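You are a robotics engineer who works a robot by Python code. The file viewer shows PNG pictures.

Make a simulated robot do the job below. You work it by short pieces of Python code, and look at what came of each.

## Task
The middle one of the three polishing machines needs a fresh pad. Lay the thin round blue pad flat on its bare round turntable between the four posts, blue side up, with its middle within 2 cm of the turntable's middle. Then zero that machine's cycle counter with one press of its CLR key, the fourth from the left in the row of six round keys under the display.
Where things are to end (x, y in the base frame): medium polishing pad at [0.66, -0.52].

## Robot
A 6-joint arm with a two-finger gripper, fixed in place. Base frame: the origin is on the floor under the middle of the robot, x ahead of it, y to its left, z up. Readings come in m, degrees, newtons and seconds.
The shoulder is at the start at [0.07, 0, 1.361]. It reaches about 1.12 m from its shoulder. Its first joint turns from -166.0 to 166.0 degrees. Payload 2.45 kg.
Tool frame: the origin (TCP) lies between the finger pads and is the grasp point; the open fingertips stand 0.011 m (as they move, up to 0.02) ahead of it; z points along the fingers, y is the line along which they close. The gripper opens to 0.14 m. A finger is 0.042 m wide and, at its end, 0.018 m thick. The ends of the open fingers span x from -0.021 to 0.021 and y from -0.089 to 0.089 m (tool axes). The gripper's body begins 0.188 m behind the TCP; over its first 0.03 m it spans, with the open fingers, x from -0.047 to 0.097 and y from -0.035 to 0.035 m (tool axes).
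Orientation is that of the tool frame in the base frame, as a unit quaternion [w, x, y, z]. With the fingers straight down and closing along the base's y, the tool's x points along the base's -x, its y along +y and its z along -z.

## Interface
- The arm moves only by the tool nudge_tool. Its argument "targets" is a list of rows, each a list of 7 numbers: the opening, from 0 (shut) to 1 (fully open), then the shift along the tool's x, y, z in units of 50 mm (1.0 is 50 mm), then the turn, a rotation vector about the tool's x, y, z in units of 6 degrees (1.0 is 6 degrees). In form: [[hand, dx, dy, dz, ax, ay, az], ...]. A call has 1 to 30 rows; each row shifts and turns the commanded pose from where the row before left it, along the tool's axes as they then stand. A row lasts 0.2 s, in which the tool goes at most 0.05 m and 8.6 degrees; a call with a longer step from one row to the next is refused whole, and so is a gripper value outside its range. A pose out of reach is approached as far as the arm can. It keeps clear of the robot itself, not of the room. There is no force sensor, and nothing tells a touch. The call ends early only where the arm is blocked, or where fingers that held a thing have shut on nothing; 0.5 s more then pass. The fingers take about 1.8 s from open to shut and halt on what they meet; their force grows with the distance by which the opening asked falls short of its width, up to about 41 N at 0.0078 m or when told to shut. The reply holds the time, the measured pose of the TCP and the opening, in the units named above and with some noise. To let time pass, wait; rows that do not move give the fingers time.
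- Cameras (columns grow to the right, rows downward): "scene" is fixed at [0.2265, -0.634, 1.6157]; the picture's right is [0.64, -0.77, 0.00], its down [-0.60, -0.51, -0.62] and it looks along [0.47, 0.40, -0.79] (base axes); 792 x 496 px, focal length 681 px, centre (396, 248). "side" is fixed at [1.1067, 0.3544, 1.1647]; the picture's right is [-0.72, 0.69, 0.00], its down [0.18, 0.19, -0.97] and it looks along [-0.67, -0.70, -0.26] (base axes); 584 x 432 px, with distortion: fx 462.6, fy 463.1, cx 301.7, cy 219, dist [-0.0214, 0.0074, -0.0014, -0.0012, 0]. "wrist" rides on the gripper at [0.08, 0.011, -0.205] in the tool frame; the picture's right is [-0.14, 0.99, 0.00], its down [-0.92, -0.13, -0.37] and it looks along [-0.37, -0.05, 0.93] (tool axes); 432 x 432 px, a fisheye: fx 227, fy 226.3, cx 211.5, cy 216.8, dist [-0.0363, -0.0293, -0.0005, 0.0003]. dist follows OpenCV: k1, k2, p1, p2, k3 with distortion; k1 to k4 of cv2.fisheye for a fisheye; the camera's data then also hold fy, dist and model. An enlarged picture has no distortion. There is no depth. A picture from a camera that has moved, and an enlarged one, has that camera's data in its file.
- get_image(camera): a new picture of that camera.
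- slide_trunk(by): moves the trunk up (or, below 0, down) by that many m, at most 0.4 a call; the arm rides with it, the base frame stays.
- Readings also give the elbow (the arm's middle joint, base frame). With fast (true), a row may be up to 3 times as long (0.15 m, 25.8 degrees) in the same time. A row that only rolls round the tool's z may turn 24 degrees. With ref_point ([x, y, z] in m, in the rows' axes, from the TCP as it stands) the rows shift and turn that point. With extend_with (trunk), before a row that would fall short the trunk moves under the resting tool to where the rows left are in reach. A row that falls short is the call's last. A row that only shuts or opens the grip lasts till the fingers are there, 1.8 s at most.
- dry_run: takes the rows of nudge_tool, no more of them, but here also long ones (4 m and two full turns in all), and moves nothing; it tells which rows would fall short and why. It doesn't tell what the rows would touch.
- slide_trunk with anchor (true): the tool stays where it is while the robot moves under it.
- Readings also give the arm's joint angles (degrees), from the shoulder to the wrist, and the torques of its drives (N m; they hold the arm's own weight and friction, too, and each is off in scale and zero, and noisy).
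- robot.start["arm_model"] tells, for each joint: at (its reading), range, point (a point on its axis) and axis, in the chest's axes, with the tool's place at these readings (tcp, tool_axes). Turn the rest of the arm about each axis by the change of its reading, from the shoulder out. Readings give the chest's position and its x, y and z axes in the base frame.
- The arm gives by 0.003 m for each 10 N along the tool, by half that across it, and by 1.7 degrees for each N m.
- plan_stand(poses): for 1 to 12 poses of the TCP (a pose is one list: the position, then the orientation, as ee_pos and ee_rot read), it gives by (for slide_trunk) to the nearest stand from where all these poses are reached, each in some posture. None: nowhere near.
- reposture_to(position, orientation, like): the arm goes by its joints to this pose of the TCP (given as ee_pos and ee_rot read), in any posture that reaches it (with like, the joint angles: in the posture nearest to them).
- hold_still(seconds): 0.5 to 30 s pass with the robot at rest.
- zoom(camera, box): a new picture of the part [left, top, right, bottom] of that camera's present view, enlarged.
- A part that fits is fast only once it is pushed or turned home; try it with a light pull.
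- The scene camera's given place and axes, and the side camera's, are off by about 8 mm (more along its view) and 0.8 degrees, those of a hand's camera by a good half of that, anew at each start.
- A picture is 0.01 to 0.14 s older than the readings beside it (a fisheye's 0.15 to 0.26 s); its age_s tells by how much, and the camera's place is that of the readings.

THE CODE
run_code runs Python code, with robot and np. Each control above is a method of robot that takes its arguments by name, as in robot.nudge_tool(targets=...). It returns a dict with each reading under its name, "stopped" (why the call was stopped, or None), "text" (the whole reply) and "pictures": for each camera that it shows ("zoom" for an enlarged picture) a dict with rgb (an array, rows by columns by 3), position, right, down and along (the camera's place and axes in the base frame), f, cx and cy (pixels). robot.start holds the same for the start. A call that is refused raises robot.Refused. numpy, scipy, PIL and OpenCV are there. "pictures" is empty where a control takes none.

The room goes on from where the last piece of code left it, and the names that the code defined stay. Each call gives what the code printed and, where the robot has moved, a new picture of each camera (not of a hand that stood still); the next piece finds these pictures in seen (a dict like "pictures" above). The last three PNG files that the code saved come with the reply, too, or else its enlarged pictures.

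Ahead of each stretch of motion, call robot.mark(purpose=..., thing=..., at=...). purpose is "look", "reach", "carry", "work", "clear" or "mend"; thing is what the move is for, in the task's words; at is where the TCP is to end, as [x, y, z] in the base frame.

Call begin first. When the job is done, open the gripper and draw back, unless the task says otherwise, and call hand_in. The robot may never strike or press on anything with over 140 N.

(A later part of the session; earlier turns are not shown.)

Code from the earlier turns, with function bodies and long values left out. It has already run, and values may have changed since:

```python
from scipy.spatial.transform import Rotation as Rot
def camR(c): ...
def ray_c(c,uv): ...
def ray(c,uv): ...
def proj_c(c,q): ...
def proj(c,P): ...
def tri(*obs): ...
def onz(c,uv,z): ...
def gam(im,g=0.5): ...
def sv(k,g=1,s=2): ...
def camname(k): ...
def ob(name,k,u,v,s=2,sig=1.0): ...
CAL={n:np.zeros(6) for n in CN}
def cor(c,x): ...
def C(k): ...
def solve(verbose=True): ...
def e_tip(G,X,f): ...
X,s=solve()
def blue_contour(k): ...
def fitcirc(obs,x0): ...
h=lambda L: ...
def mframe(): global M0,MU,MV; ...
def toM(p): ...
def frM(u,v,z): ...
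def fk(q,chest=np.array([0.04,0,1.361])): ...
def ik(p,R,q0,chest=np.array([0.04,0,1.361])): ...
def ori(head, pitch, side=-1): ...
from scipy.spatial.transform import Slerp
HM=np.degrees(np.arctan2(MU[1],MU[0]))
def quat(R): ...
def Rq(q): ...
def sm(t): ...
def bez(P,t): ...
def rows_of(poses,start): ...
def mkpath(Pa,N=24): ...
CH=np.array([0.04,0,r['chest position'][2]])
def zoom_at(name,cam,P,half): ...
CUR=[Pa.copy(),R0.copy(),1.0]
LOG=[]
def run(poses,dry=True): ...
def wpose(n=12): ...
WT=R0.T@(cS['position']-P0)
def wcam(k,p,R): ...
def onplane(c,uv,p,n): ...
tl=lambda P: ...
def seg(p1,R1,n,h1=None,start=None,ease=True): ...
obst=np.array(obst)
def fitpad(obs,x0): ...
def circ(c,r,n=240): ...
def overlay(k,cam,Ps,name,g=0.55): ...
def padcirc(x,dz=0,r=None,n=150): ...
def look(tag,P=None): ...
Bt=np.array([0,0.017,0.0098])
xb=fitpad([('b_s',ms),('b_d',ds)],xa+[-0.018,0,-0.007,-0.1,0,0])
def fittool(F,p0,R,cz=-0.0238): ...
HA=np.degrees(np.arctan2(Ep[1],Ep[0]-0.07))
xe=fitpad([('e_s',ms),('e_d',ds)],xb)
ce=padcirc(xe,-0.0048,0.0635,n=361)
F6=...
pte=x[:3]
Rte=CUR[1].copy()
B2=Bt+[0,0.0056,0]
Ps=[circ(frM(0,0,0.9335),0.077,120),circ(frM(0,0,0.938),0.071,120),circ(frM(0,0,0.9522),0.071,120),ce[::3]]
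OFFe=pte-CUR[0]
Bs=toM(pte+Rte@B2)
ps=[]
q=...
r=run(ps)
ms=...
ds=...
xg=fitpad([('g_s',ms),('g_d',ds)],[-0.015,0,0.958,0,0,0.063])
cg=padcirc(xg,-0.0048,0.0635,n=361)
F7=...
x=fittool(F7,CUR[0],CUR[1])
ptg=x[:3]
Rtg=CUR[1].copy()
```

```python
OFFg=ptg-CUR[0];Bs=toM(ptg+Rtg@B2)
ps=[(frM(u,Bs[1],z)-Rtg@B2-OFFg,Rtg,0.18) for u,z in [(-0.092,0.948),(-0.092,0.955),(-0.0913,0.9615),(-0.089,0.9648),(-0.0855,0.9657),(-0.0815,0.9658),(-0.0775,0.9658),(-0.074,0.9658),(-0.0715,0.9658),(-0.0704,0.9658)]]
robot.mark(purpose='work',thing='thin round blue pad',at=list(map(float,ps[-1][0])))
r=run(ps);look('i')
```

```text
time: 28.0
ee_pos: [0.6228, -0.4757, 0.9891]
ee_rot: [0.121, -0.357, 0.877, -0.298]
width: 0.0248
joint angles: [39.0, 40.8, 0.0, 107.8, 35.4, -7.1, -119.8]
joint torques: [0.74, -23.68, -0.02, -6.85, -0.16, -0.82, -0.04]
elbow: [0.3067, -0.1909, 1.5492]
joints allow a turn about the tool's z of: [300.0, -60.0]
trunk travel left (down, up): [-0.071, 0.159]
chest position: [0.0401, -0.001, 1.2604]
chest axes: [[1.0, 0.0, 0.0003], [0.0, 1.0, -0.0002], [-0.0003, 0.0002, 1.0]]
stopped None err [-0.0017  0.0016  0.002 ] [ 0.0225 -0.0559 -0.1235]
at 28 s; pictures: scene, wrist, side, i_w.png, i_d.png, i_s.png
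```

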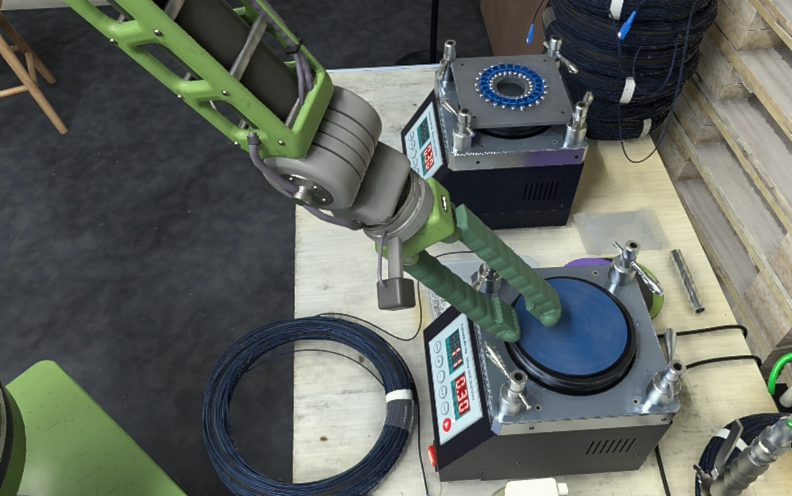

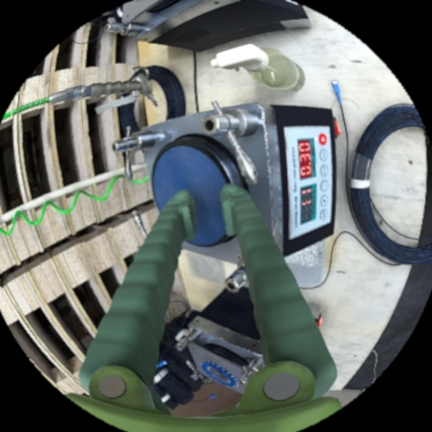

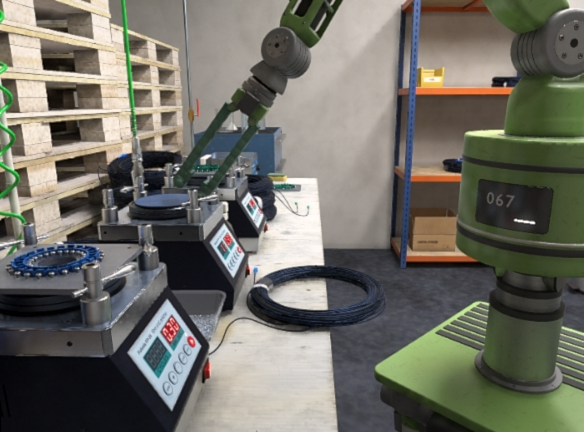

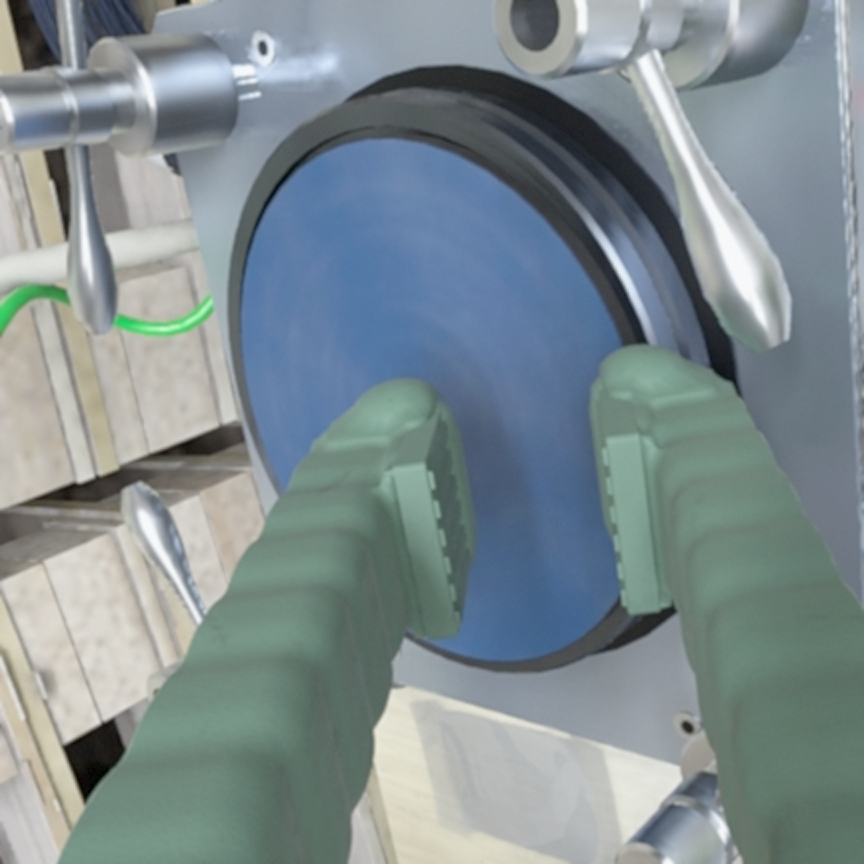

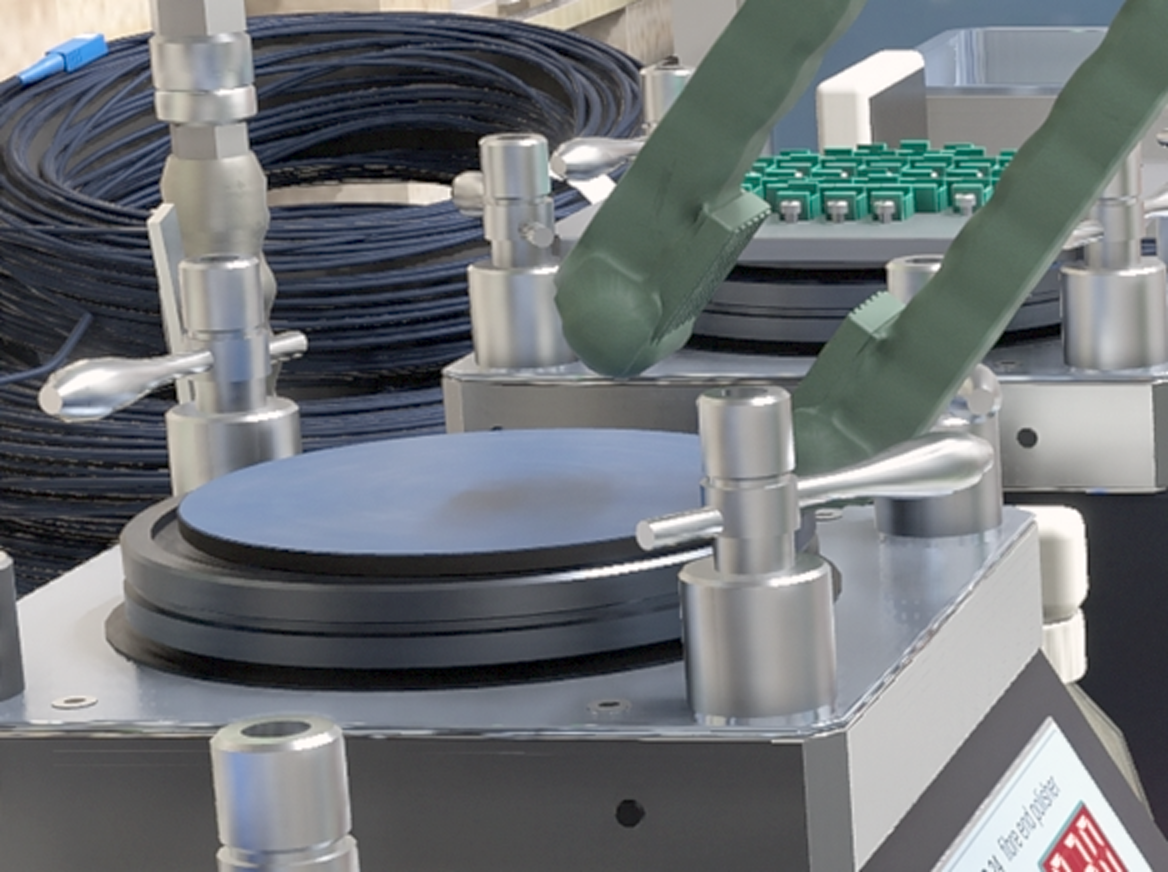

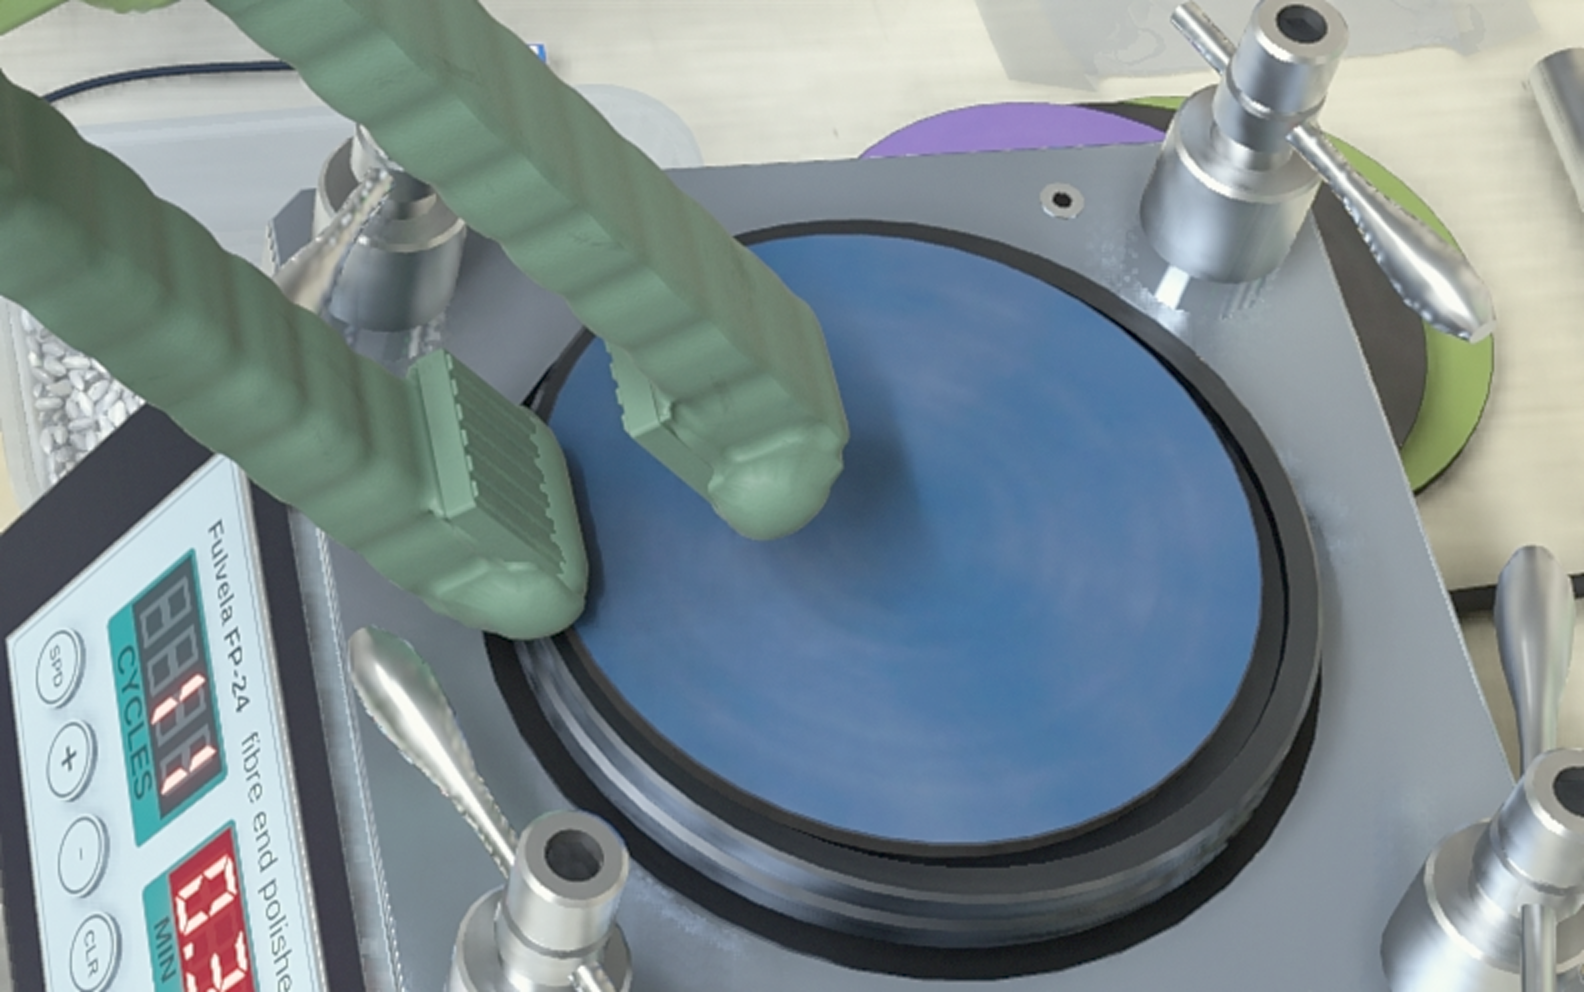

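```python
ms=h([(760,243),(850,234),(950,247),(1050,285),(1150,358),(1225,460),(1261,580),(1245,680),(1190,762),(1100,819),(970,844),(860,832),(760,799),(660,735),(590,650),(575,380)])
ds=h([(178,511),(210,534),(280,548),(380,555),(470,554),(580,544),(210,482),(280,459),(380,441),(480,431),(580,428),(680,433)])
xi=fitpad([('i_s',ms),('i_d',ds)],[-0.004,0,0.958,0,0,0.063])
ci=padcirc(xi,-0.0048,0.0635,n=361)
print('far bottom edge',toM(ci[0]),'near',toM(ci[180]))
F8=[((1,1),'i_s',(474,508)),((-1,1),'i_s',(444,349)),((1,-1),'i_s',(633,439)),((-1,1),'i_d',(848,316)),((1,1),'i_d',(887,290)),((-1,-1),'i_d',(734,234)),((1,-1),'i_d',(771,208))]
x=fittool(F8,CUR[0],CUR[1]);pti=x[:3];Rti=CUR[1].copy()
print('B',toM(pti+Rti@B2),'pad top edge in tool',Rti.T@(padcirc(xi,0,0.0635,n=361)[180]-pti))
for L in LOG: print(L['joint angles'],L['joint torques'],L['chest position'],L['chest axes'][0])
zoom_at('i2_d','side',frM(-0.06,0,0.965),49);zoom_at('i2_s','scene',frM(-0.07,0,0.96),66);zoom_at('i2_w','wrist',frM(-0.07,0,0.96),40)
for k in ['i2_d','i2_s','i2_w']: sv(k,0.5)
```

```text
pad M [-0.0039 -0.0002  0.9587] tilt [0.0482 0.0863] r 0.0632855227133175 cost 9.554963075392283
far bottom edge [ 0.0596 -0.0002  0.9538] near [-0.0674 -0.0002  0.9539]
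tool M [-0.061  -0.0001  0.9886] minus cmd [-0.0016  0.0007  0.0015] b [0.0148] res [ 0.5 -0.3  0.1  0.2 -1.4  0.6  0.7  0.7 -0.9  0.7 -1.2 -1.5  0.2 -0.2]
B [-0.073  -0.0001  0.9671] pad top edge in tool [0.0001 0.0233 0.0198]
[-37.5, 102.1, 0.0, 91.3, 82.7, -91.8, -76.9] [0.15, -24.69, 0.13, 1.03, 0.16, -1.39, -0.06] [0.0403, -0.0014, 1.2604] [1.0, 0.0, 0.0001]
[-27.8, 101.9, 0.0, 89.4, 73.2, -93.4, -79.4] [-0.38, -23.94, 0.01, 0.01, -0.01, -0.87, -0.03] [0.0403, -0.0013, 1.2604] [1.0, 0.0, 0.0001]
[37.0, 52.6, 0.0, 122.2, 9.2, -68.7, -90.9] [0.4, -27.18, -0.02, -4.07, -0.16, -1.66, -0.12] [0.0406, -0.0013, 1.2604] [1.0, 0.0, -0.0002]
[37.2, 54.9, 0.0, 120.9, 9.0, -68.4, -90.6] [-0.23, -25.67, 0.1, -3.84, -0.15, -1.3, -0.03] [0.0404, -0.0013, 1.2604] [1.0, 0.0, 0.0]
[37.5, 43.7, 0.0, 121.5, 10.8, -39.7, -93.5] [-0.42, -25.64, 0.02, -5.48, -0.15, -1.32, -0.07] [0.0404, -0.0013, 1.2604] [1.0, 0.0, 0.0]
[40.7, 41.2, 0.0, 107.2, 1.6, -6.0, -91.7] [-0.1, -26.87, 0.04, -7.42, -0.18, -1.1, -0.07] [0.0405, -0.0015, 1.2604] [1.0, 0.0, -0.0001]
[40.6, 40.2, 0.0, 109.6, 1.7, -7.5, -91.7] [0.02, -26.83, -0.17, -7.04, -0.18, -0.99, -0.04] [0.0403, -0.0013, 1.2604] [1.0, 0.0, 0.0001]
[38.6, 41.8, 0.0, 111.5, 22.4, -11.7, -106.4] [-0.55, -25.68, 0.04, -6.69, -0.16, -0.9, -0.08] [0.0404, -0.0013, 1.2604] [1.0, 0.0, 0.0]
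[39.0, 40.8, 0.0, 107.8, 35.4, -7.1, -119.8] [0.74, -23.68, -0.02, -6.85, -0.16, -0.82, -0.04] [0.0401, -0.001, 1.2604] [1.0, 0.0, 0.0003]
at 28 s; pictures: i2_d.png, i2_s.png, i2_w.png
```

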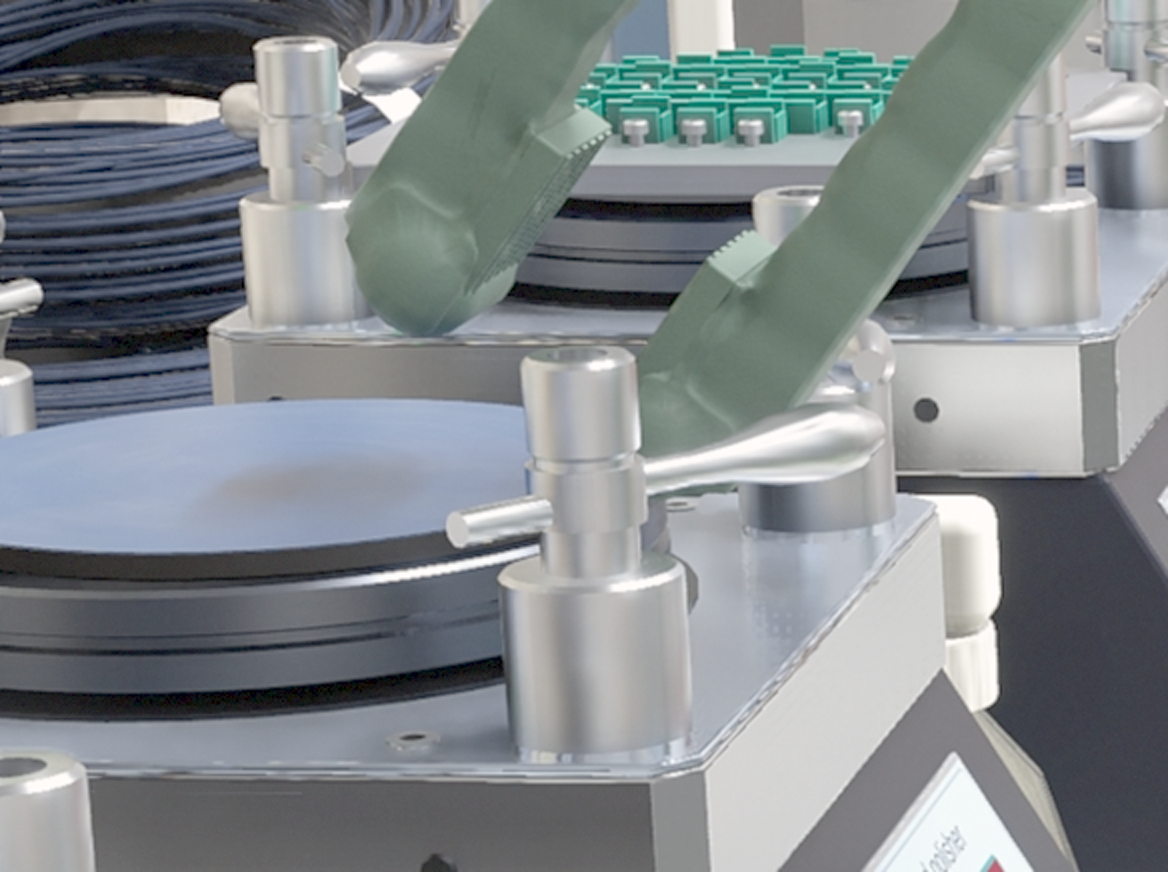

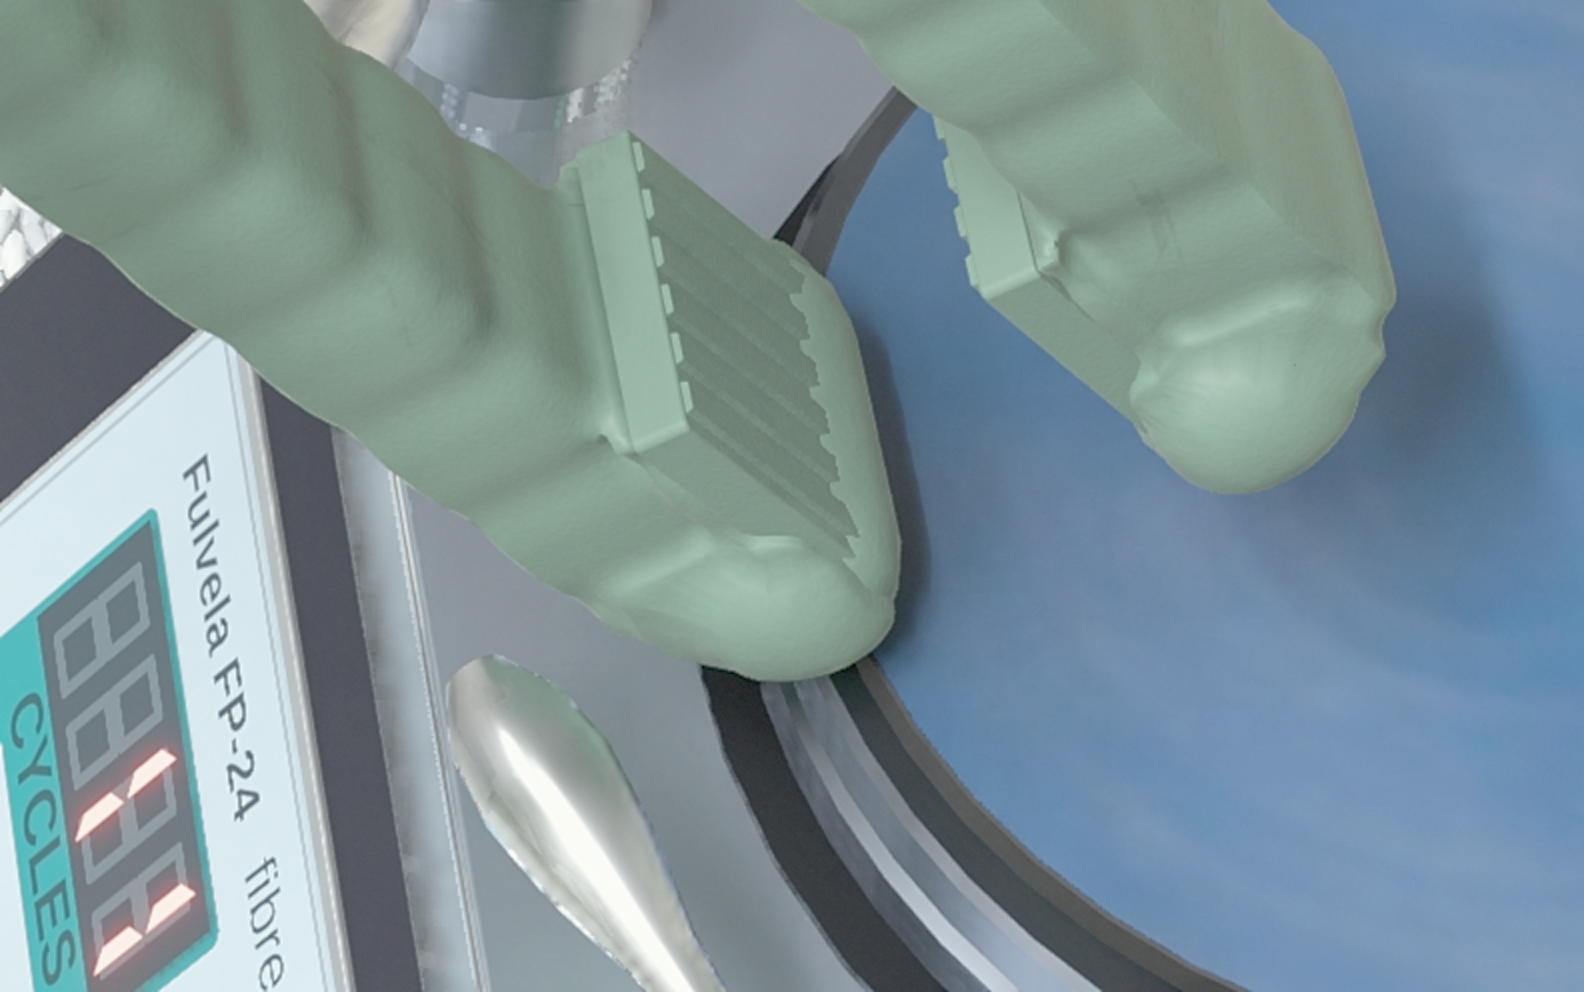

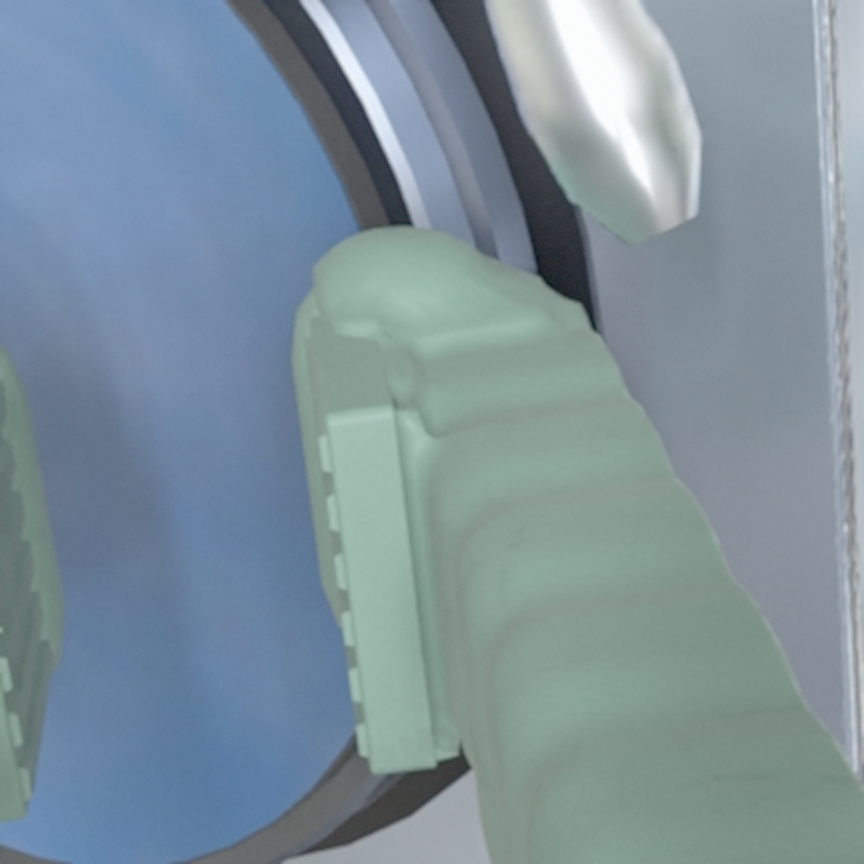

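```python
robot.mark(purpose='work',thing='thin round blue pad',at=list(map(float,CUR[0]+0.0035*MU)))
r=run(seg(CUR[0]+0.0035*MU+[0,0,0.0004],CUR[1],3));look('j')
```

```text
time: 28.9
ee_pos: [0.6237, -0.478, 0.9893]
ee_rot: [0.121, -0.357, 0.878, -0.297]
width: 0.0248
joint angles: [39.0, 41.0, 0.0, 107.3, 36.9, -6.8, -121.4]
joint torques: [-0.32, -22.67, 0.17, -7.36, -0.19, -0.76, -0.05]
elbow: [0.3057, -0.1908, 1.5472]
joints allow a turn about the tool's z of: [300.0, -60.0]
trunk travel left (down, up): [-0.071, 0.159]
chest position: [0.0386, -0.0004, 1.2612]
chest axes: [[1.0, 0.0, 0.0006], [0.0, 1.0, -0.0005], [-0.0006, 0.0005, 1.0]]
stopped None err [-0.0032  0.0018  0.0018] [-0.1121 -0.0828 -0.0688]
at 29 s; pictures: scene, wrist, side, j_w.png, j_d.png, j_s.png
```

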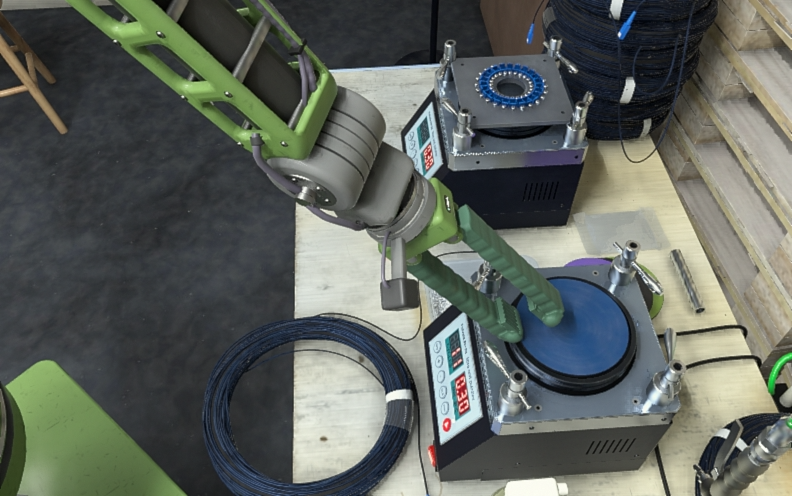

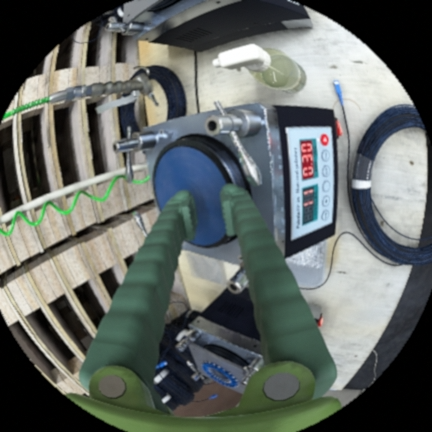

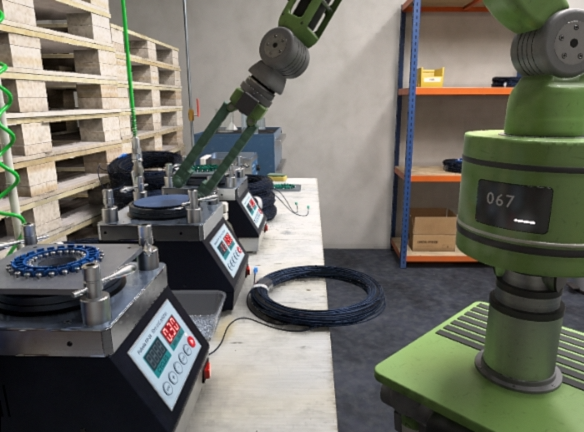

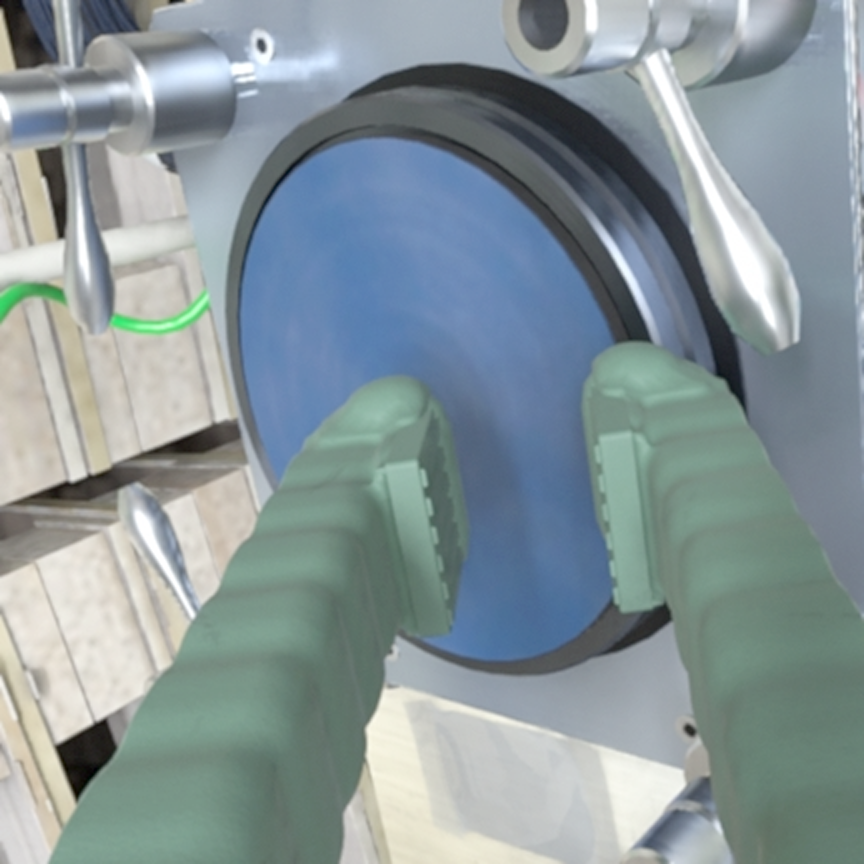

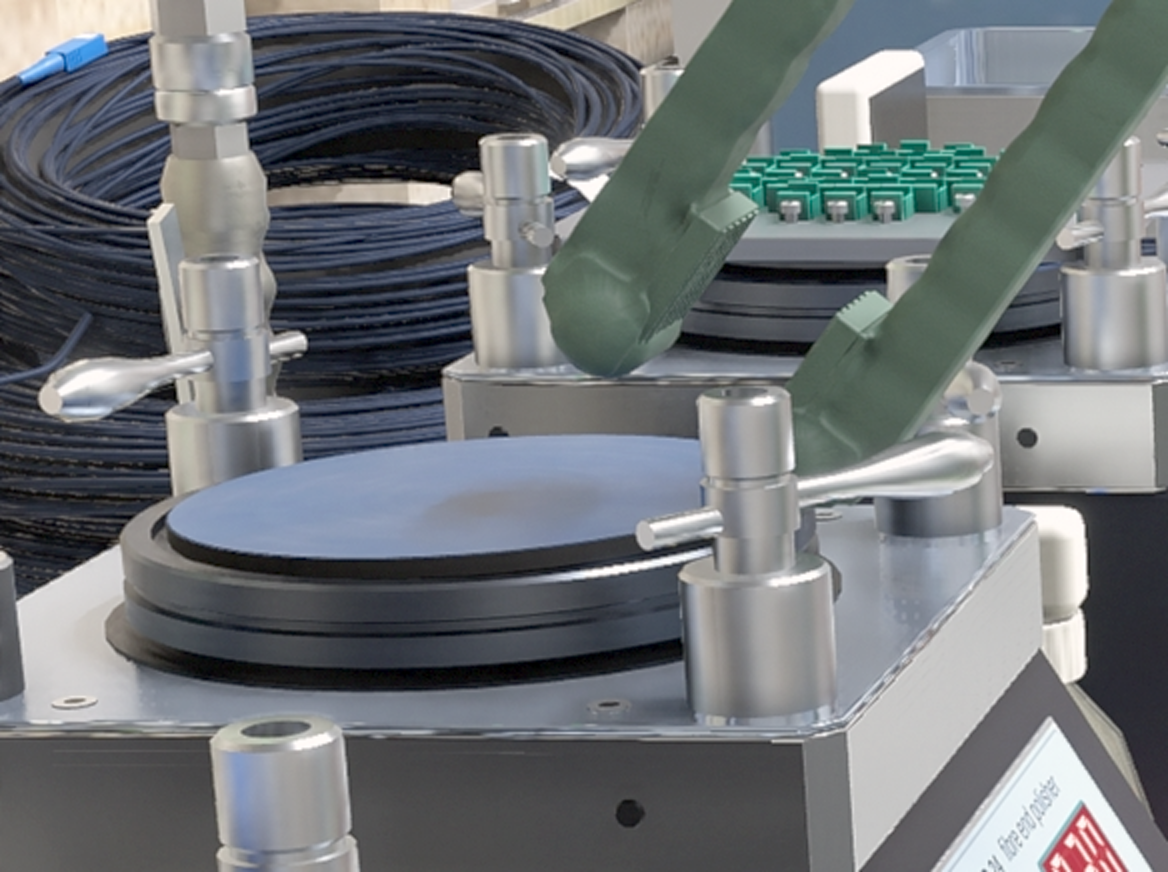

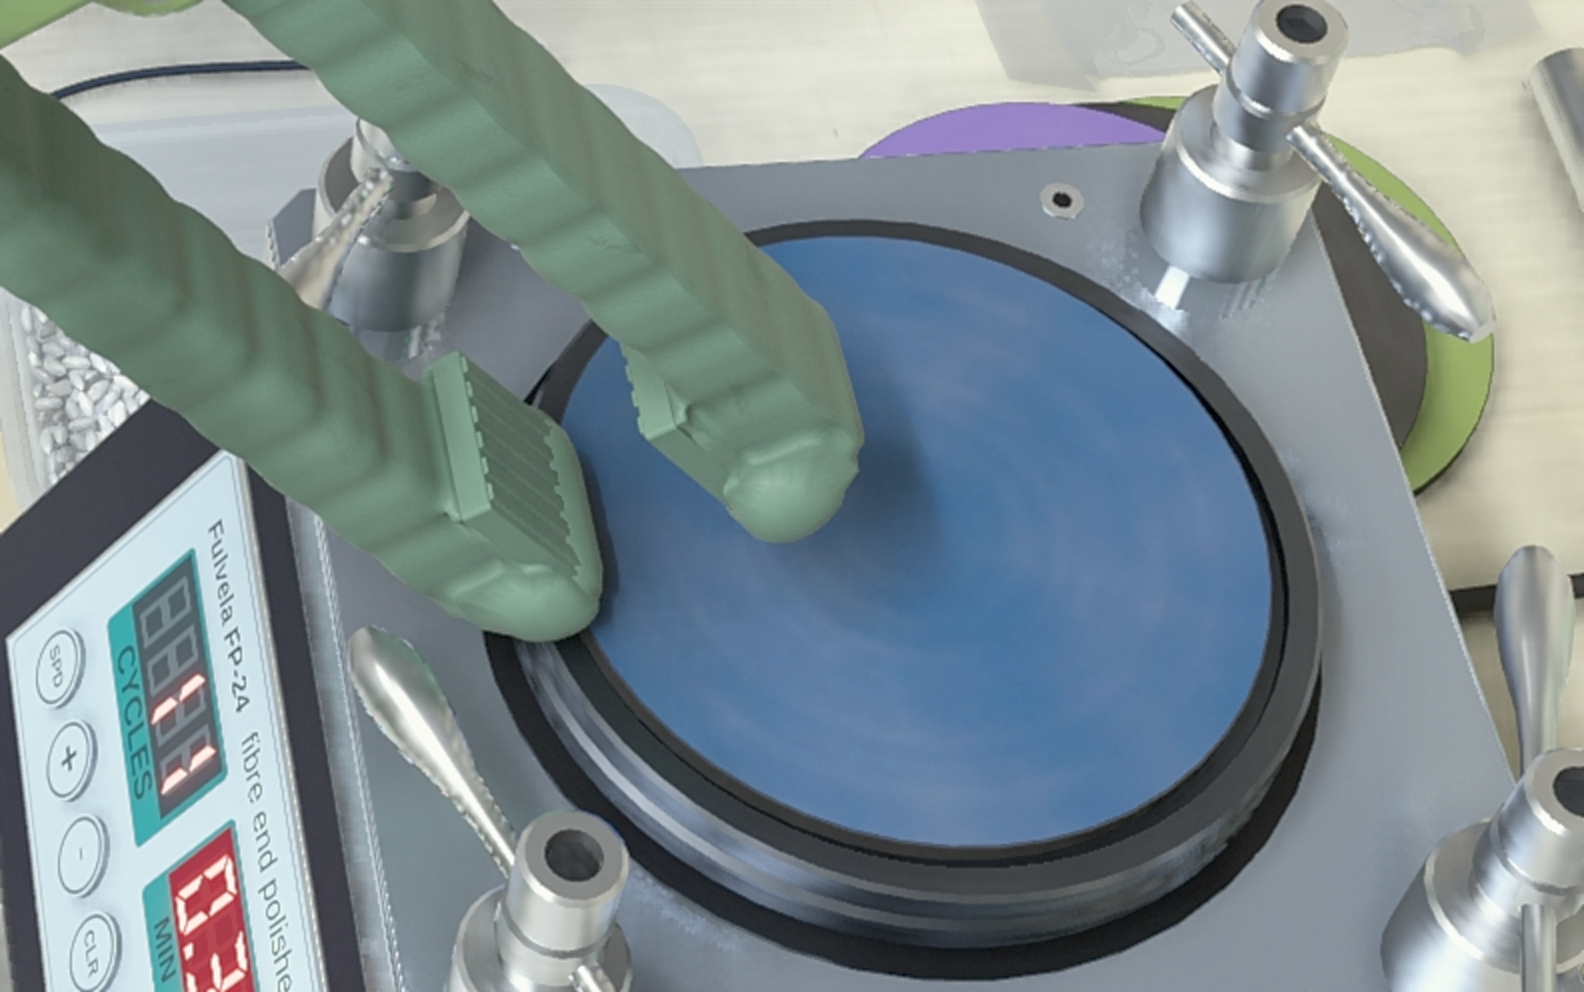

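```python
robot.mark(purpose='work',thing='thin round blue pad',at=list(map(float,CUR[0]+0.0018*MU)))
r=run(seg(CUR[0]+0.0018*MU+[0,0,0.0003],CUR[1],2));look('k')
```

```text
time: 29.5
ee_pos: [0.6267, -0.4806, 0.9874]
ee_rot: [0.12, -0.358, 0.877, -0.299]
width: 0.0248
joint angles: [39.0, 41.3, 0.0, 106.8, 37.4, -6.9, -121.9]
joint torques: [-0.72, -26.16, 0.1, -7.35, -0.16, -0.89, -0.07]
elbow: [0.3082, -0.1922, 1.5498]
joints allow a turn about the tool's z of: [300.0, -50.0]
trunk travel left (down, up): [-0.071, 0.159]
chest position: [0.0391, -0.0007, 1.2611]
chest axes: [[1.0, 0.0, 0.0002], [0.0, 1.0, -0.0002], [-0.0002, 0.0002, 1.0]]
stopped None err [-0.0015  0.0005 -0.0004] [ 0.0684  0.0513 -0.2718]
at 29 s; pictures: scene, wrist, side, k_w.png, k_d.png, k_s.png
```

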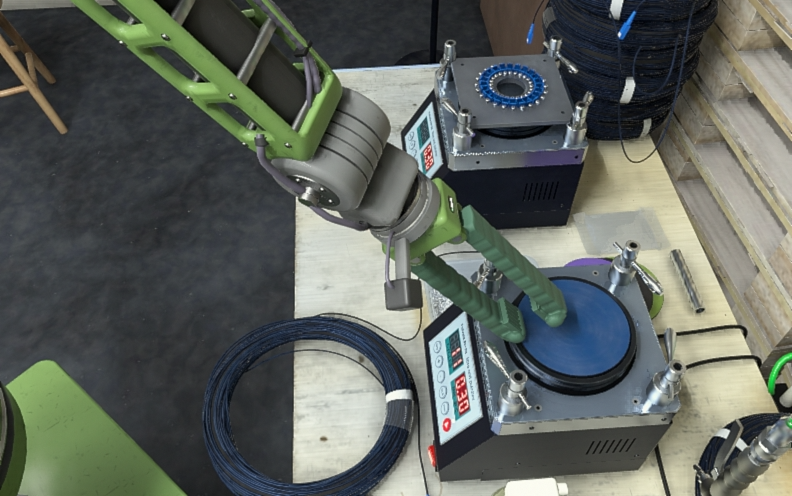

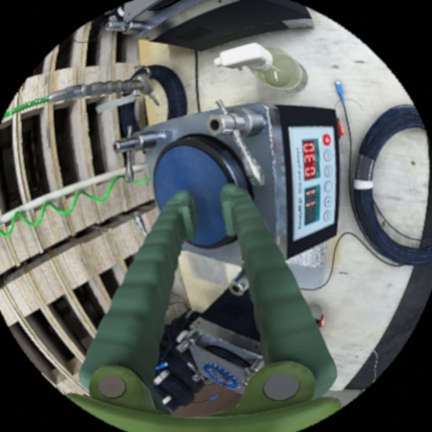

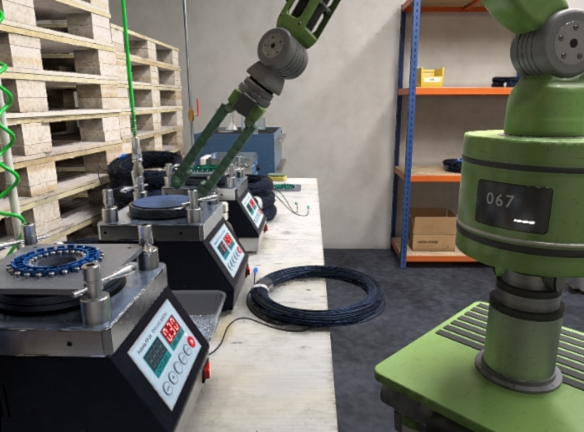

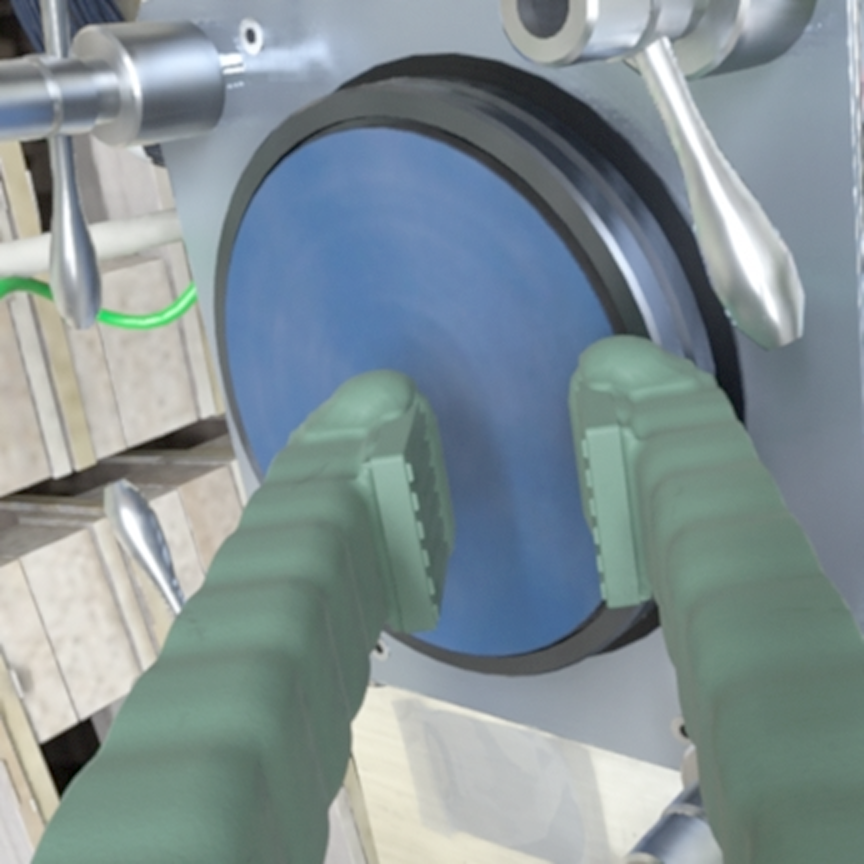

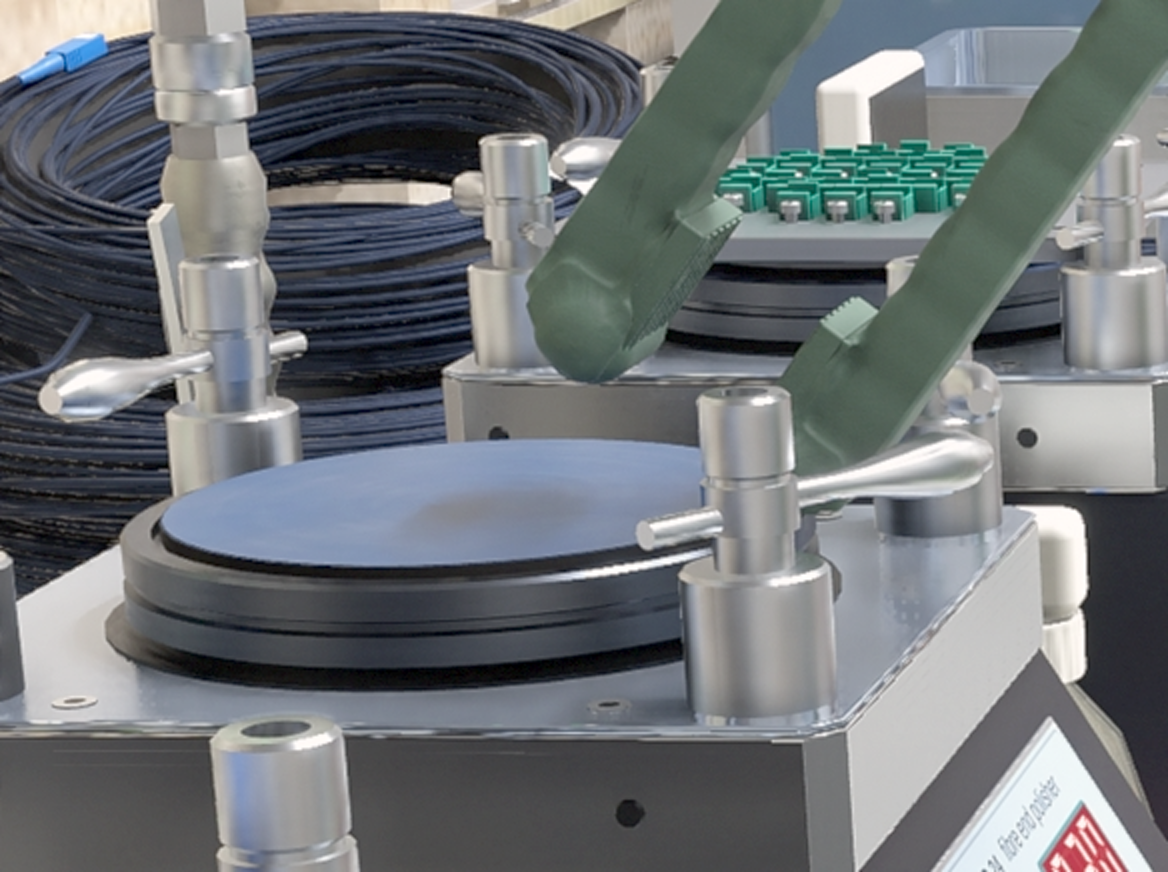

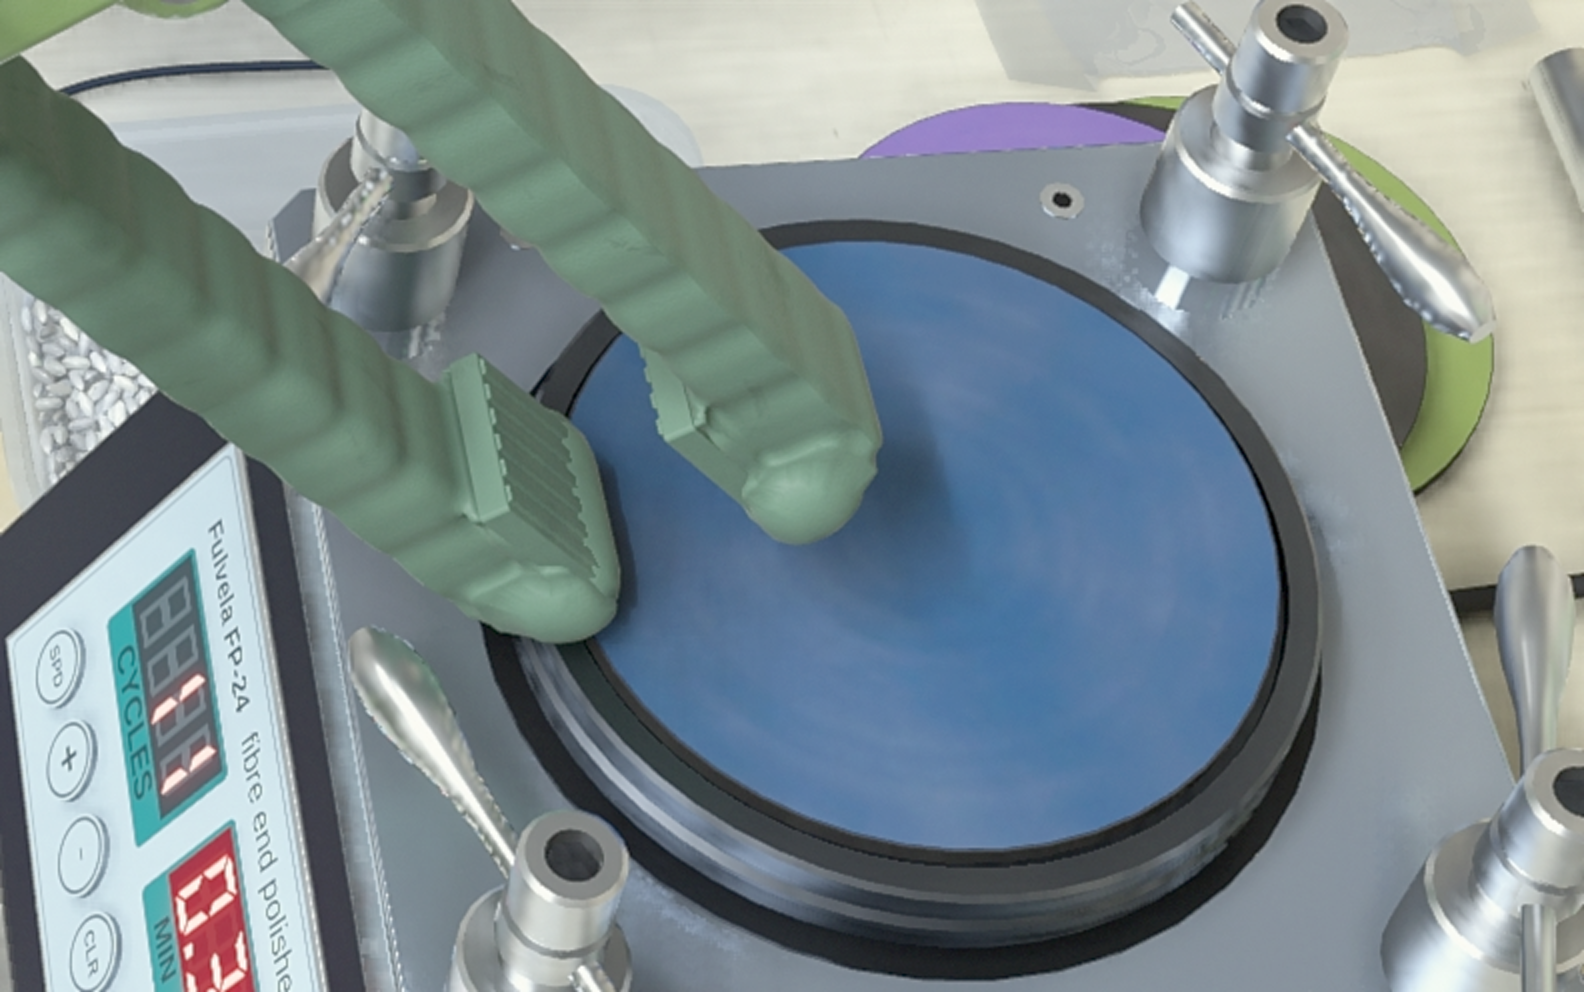

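```python
pn=np.cross(X['mTL']+X['mTR']-X['mBL']-X['mBR'],MV);pn/=np.linalg.norm(pn);pw=np.cross(MV,pn);print(pn@MU,pn@MV,pn[2],pw)
KEY=X['mCLR'].copy();print('key proud',(KEY-X['mBL'])@pn)
Rk=ori(HM+30,52);St=np.array([0.011,-0.010,0.0098]);print('press dir in tool',Rk.T@-pn)
TOUCH=KEY+0.010*pn-Rk@St;PK=TOUCH+0.015*pn;print(toM(PK))
p0=CUR[0].copy();N=16;sl=Slerp([0,1],Rot.from_matrix([CUR[1],Rk]));ps=[];q=np.array(r['joint angles'])
ob2=np.r_[obst,[frM(-0.102,v,z) for v in np.linspace(-0.1,0.1,41) for z in (0.934,0.92,0.905)]]
for i in range(1,N+1):
    t=0.3*i/N+0.7*float(sm(i/N))
    p=bez([p0,p0-0.02*MU+[0,0,0.075],frM(-0.19,0,1.085),PK+0.035*pn+[0,0,0.05],PK],t);R=sl(float(sm((t-0.2)/0.75))).as_matrix()
    ps.append((p,R,0.18 if i<3 else 0.0));q,e=ik(p,R,q,CH)
    hw=0.0125 if i<6 else 0
    fb=np.array([[sx,sy*(hw+yy),z] for sx in (-0.011,0.011) for sy in (-1,1) for yy,z in [(0.01,0.01)]+[(0.018,z) for z in np.linspace(-0.15,0.002,16)]])
    d=np.linalg.norm((p+fb@R.T)[:,None]-ob2[None],axis=2).min()-0.017
    print(i,toM(p).round(3),q.round(0),round(d,3),round(np.linalg.norm(p-(ps[-2][0] if i>1 else p0)),3))
print(robot.dry_run(targets=rows_of(ps,CUR[:2]))['text'])
print('bottle',toM(tri((cor(seen['scene'],CAL['scene']),(520,487)),(cor(seen['wrist'],CAL['wrist']),(262,57)))[0]),'cam',toM(PK+Rk@WT))
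```

```text
-0.8606614556764602 -9.590353061143366e-17 0.5091776298236956 [ 0.3547 -0.3653  0.8607]
key proud 0.0019703677253667296
press dir in tool [ 0.4303 -0.2739  0.8601]
[-0.1813 -0.0088  0.8473]
1 [-0.057  0.001  0.996] [  39.   40.    0.  107.   42.   -6. -126.] 0.009 0.008
2 [-0.062  0.001  1.006] [  39.   39.    0.  108.   46.   -6. -130.] 0.011 0.012
3 [-0.071  0.     1.019] [  39.   37.    0.  110.   50.   -6. -134.] 0.014 0.015
4 [-0.084  0.     1.029] [  39.   34.    0.  112.   50.   -6. -134.] 0.022 0.017
5 [-0.101 -0.     1.036] [  39.   32.    0.  115.   42.   -6. -127.] 0.028 0.018
6 [-0.12  -0.001  1.037] [  39.   30.   -0.  119.   21.   -7. -108.] 0.038 0.019
7 [-0.139 -0.001  1.031] [ 40.  29.  -0. 122.  -3.  -9. -88.] 0.038 0.021
8 [-0.157 -0.003  1.016] [ 42.  30.  -0. 125. -19. -13. -77.] 0.037 0.023
9 [-0.173 -0.004  0.994] [ 45.  32.  -0. 127. -29. -18. -74.] 0.036 0.026
10 [-0.184 -0.005  0.968] [ 47.  35.  -0. 128. -35. -23. -74.] 0.042 0.029
11 [-0.19  -0.006  0.939] [ 49.  39.  -0. 128. -39. -27. -77.] 0.054 0.029
12 [-0.192 -0.007  0.911] [ 50.  44.  -0. 126. -41. -30. -79.] 0.054 0.028
13 [-0.191 -0.008  0.887] [ 51.  47.  -0. 125. -42. -32. -81.] 0.054 0.024
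14 [-0.188 -0.009  0.868] [ 51.  50.  -0. 123. -42. -33. -82.] 0.056 0.019
15 [-0.184 -0.009  0.855] [ 51.  52.  -0. 122. -41. -33. -83.] 0.058 0.014
16 [-0.181 -0.009  0.847] [ 51.  53.  -0. 121. -41. -33. -83.] 0.06 0.008
every row is in reach
bottle [-0.0872 -0.1606  0.9021] cam [-0.2582 -0.1451  1.0008]
at 29 s; pictures: scene, wrist, side
```

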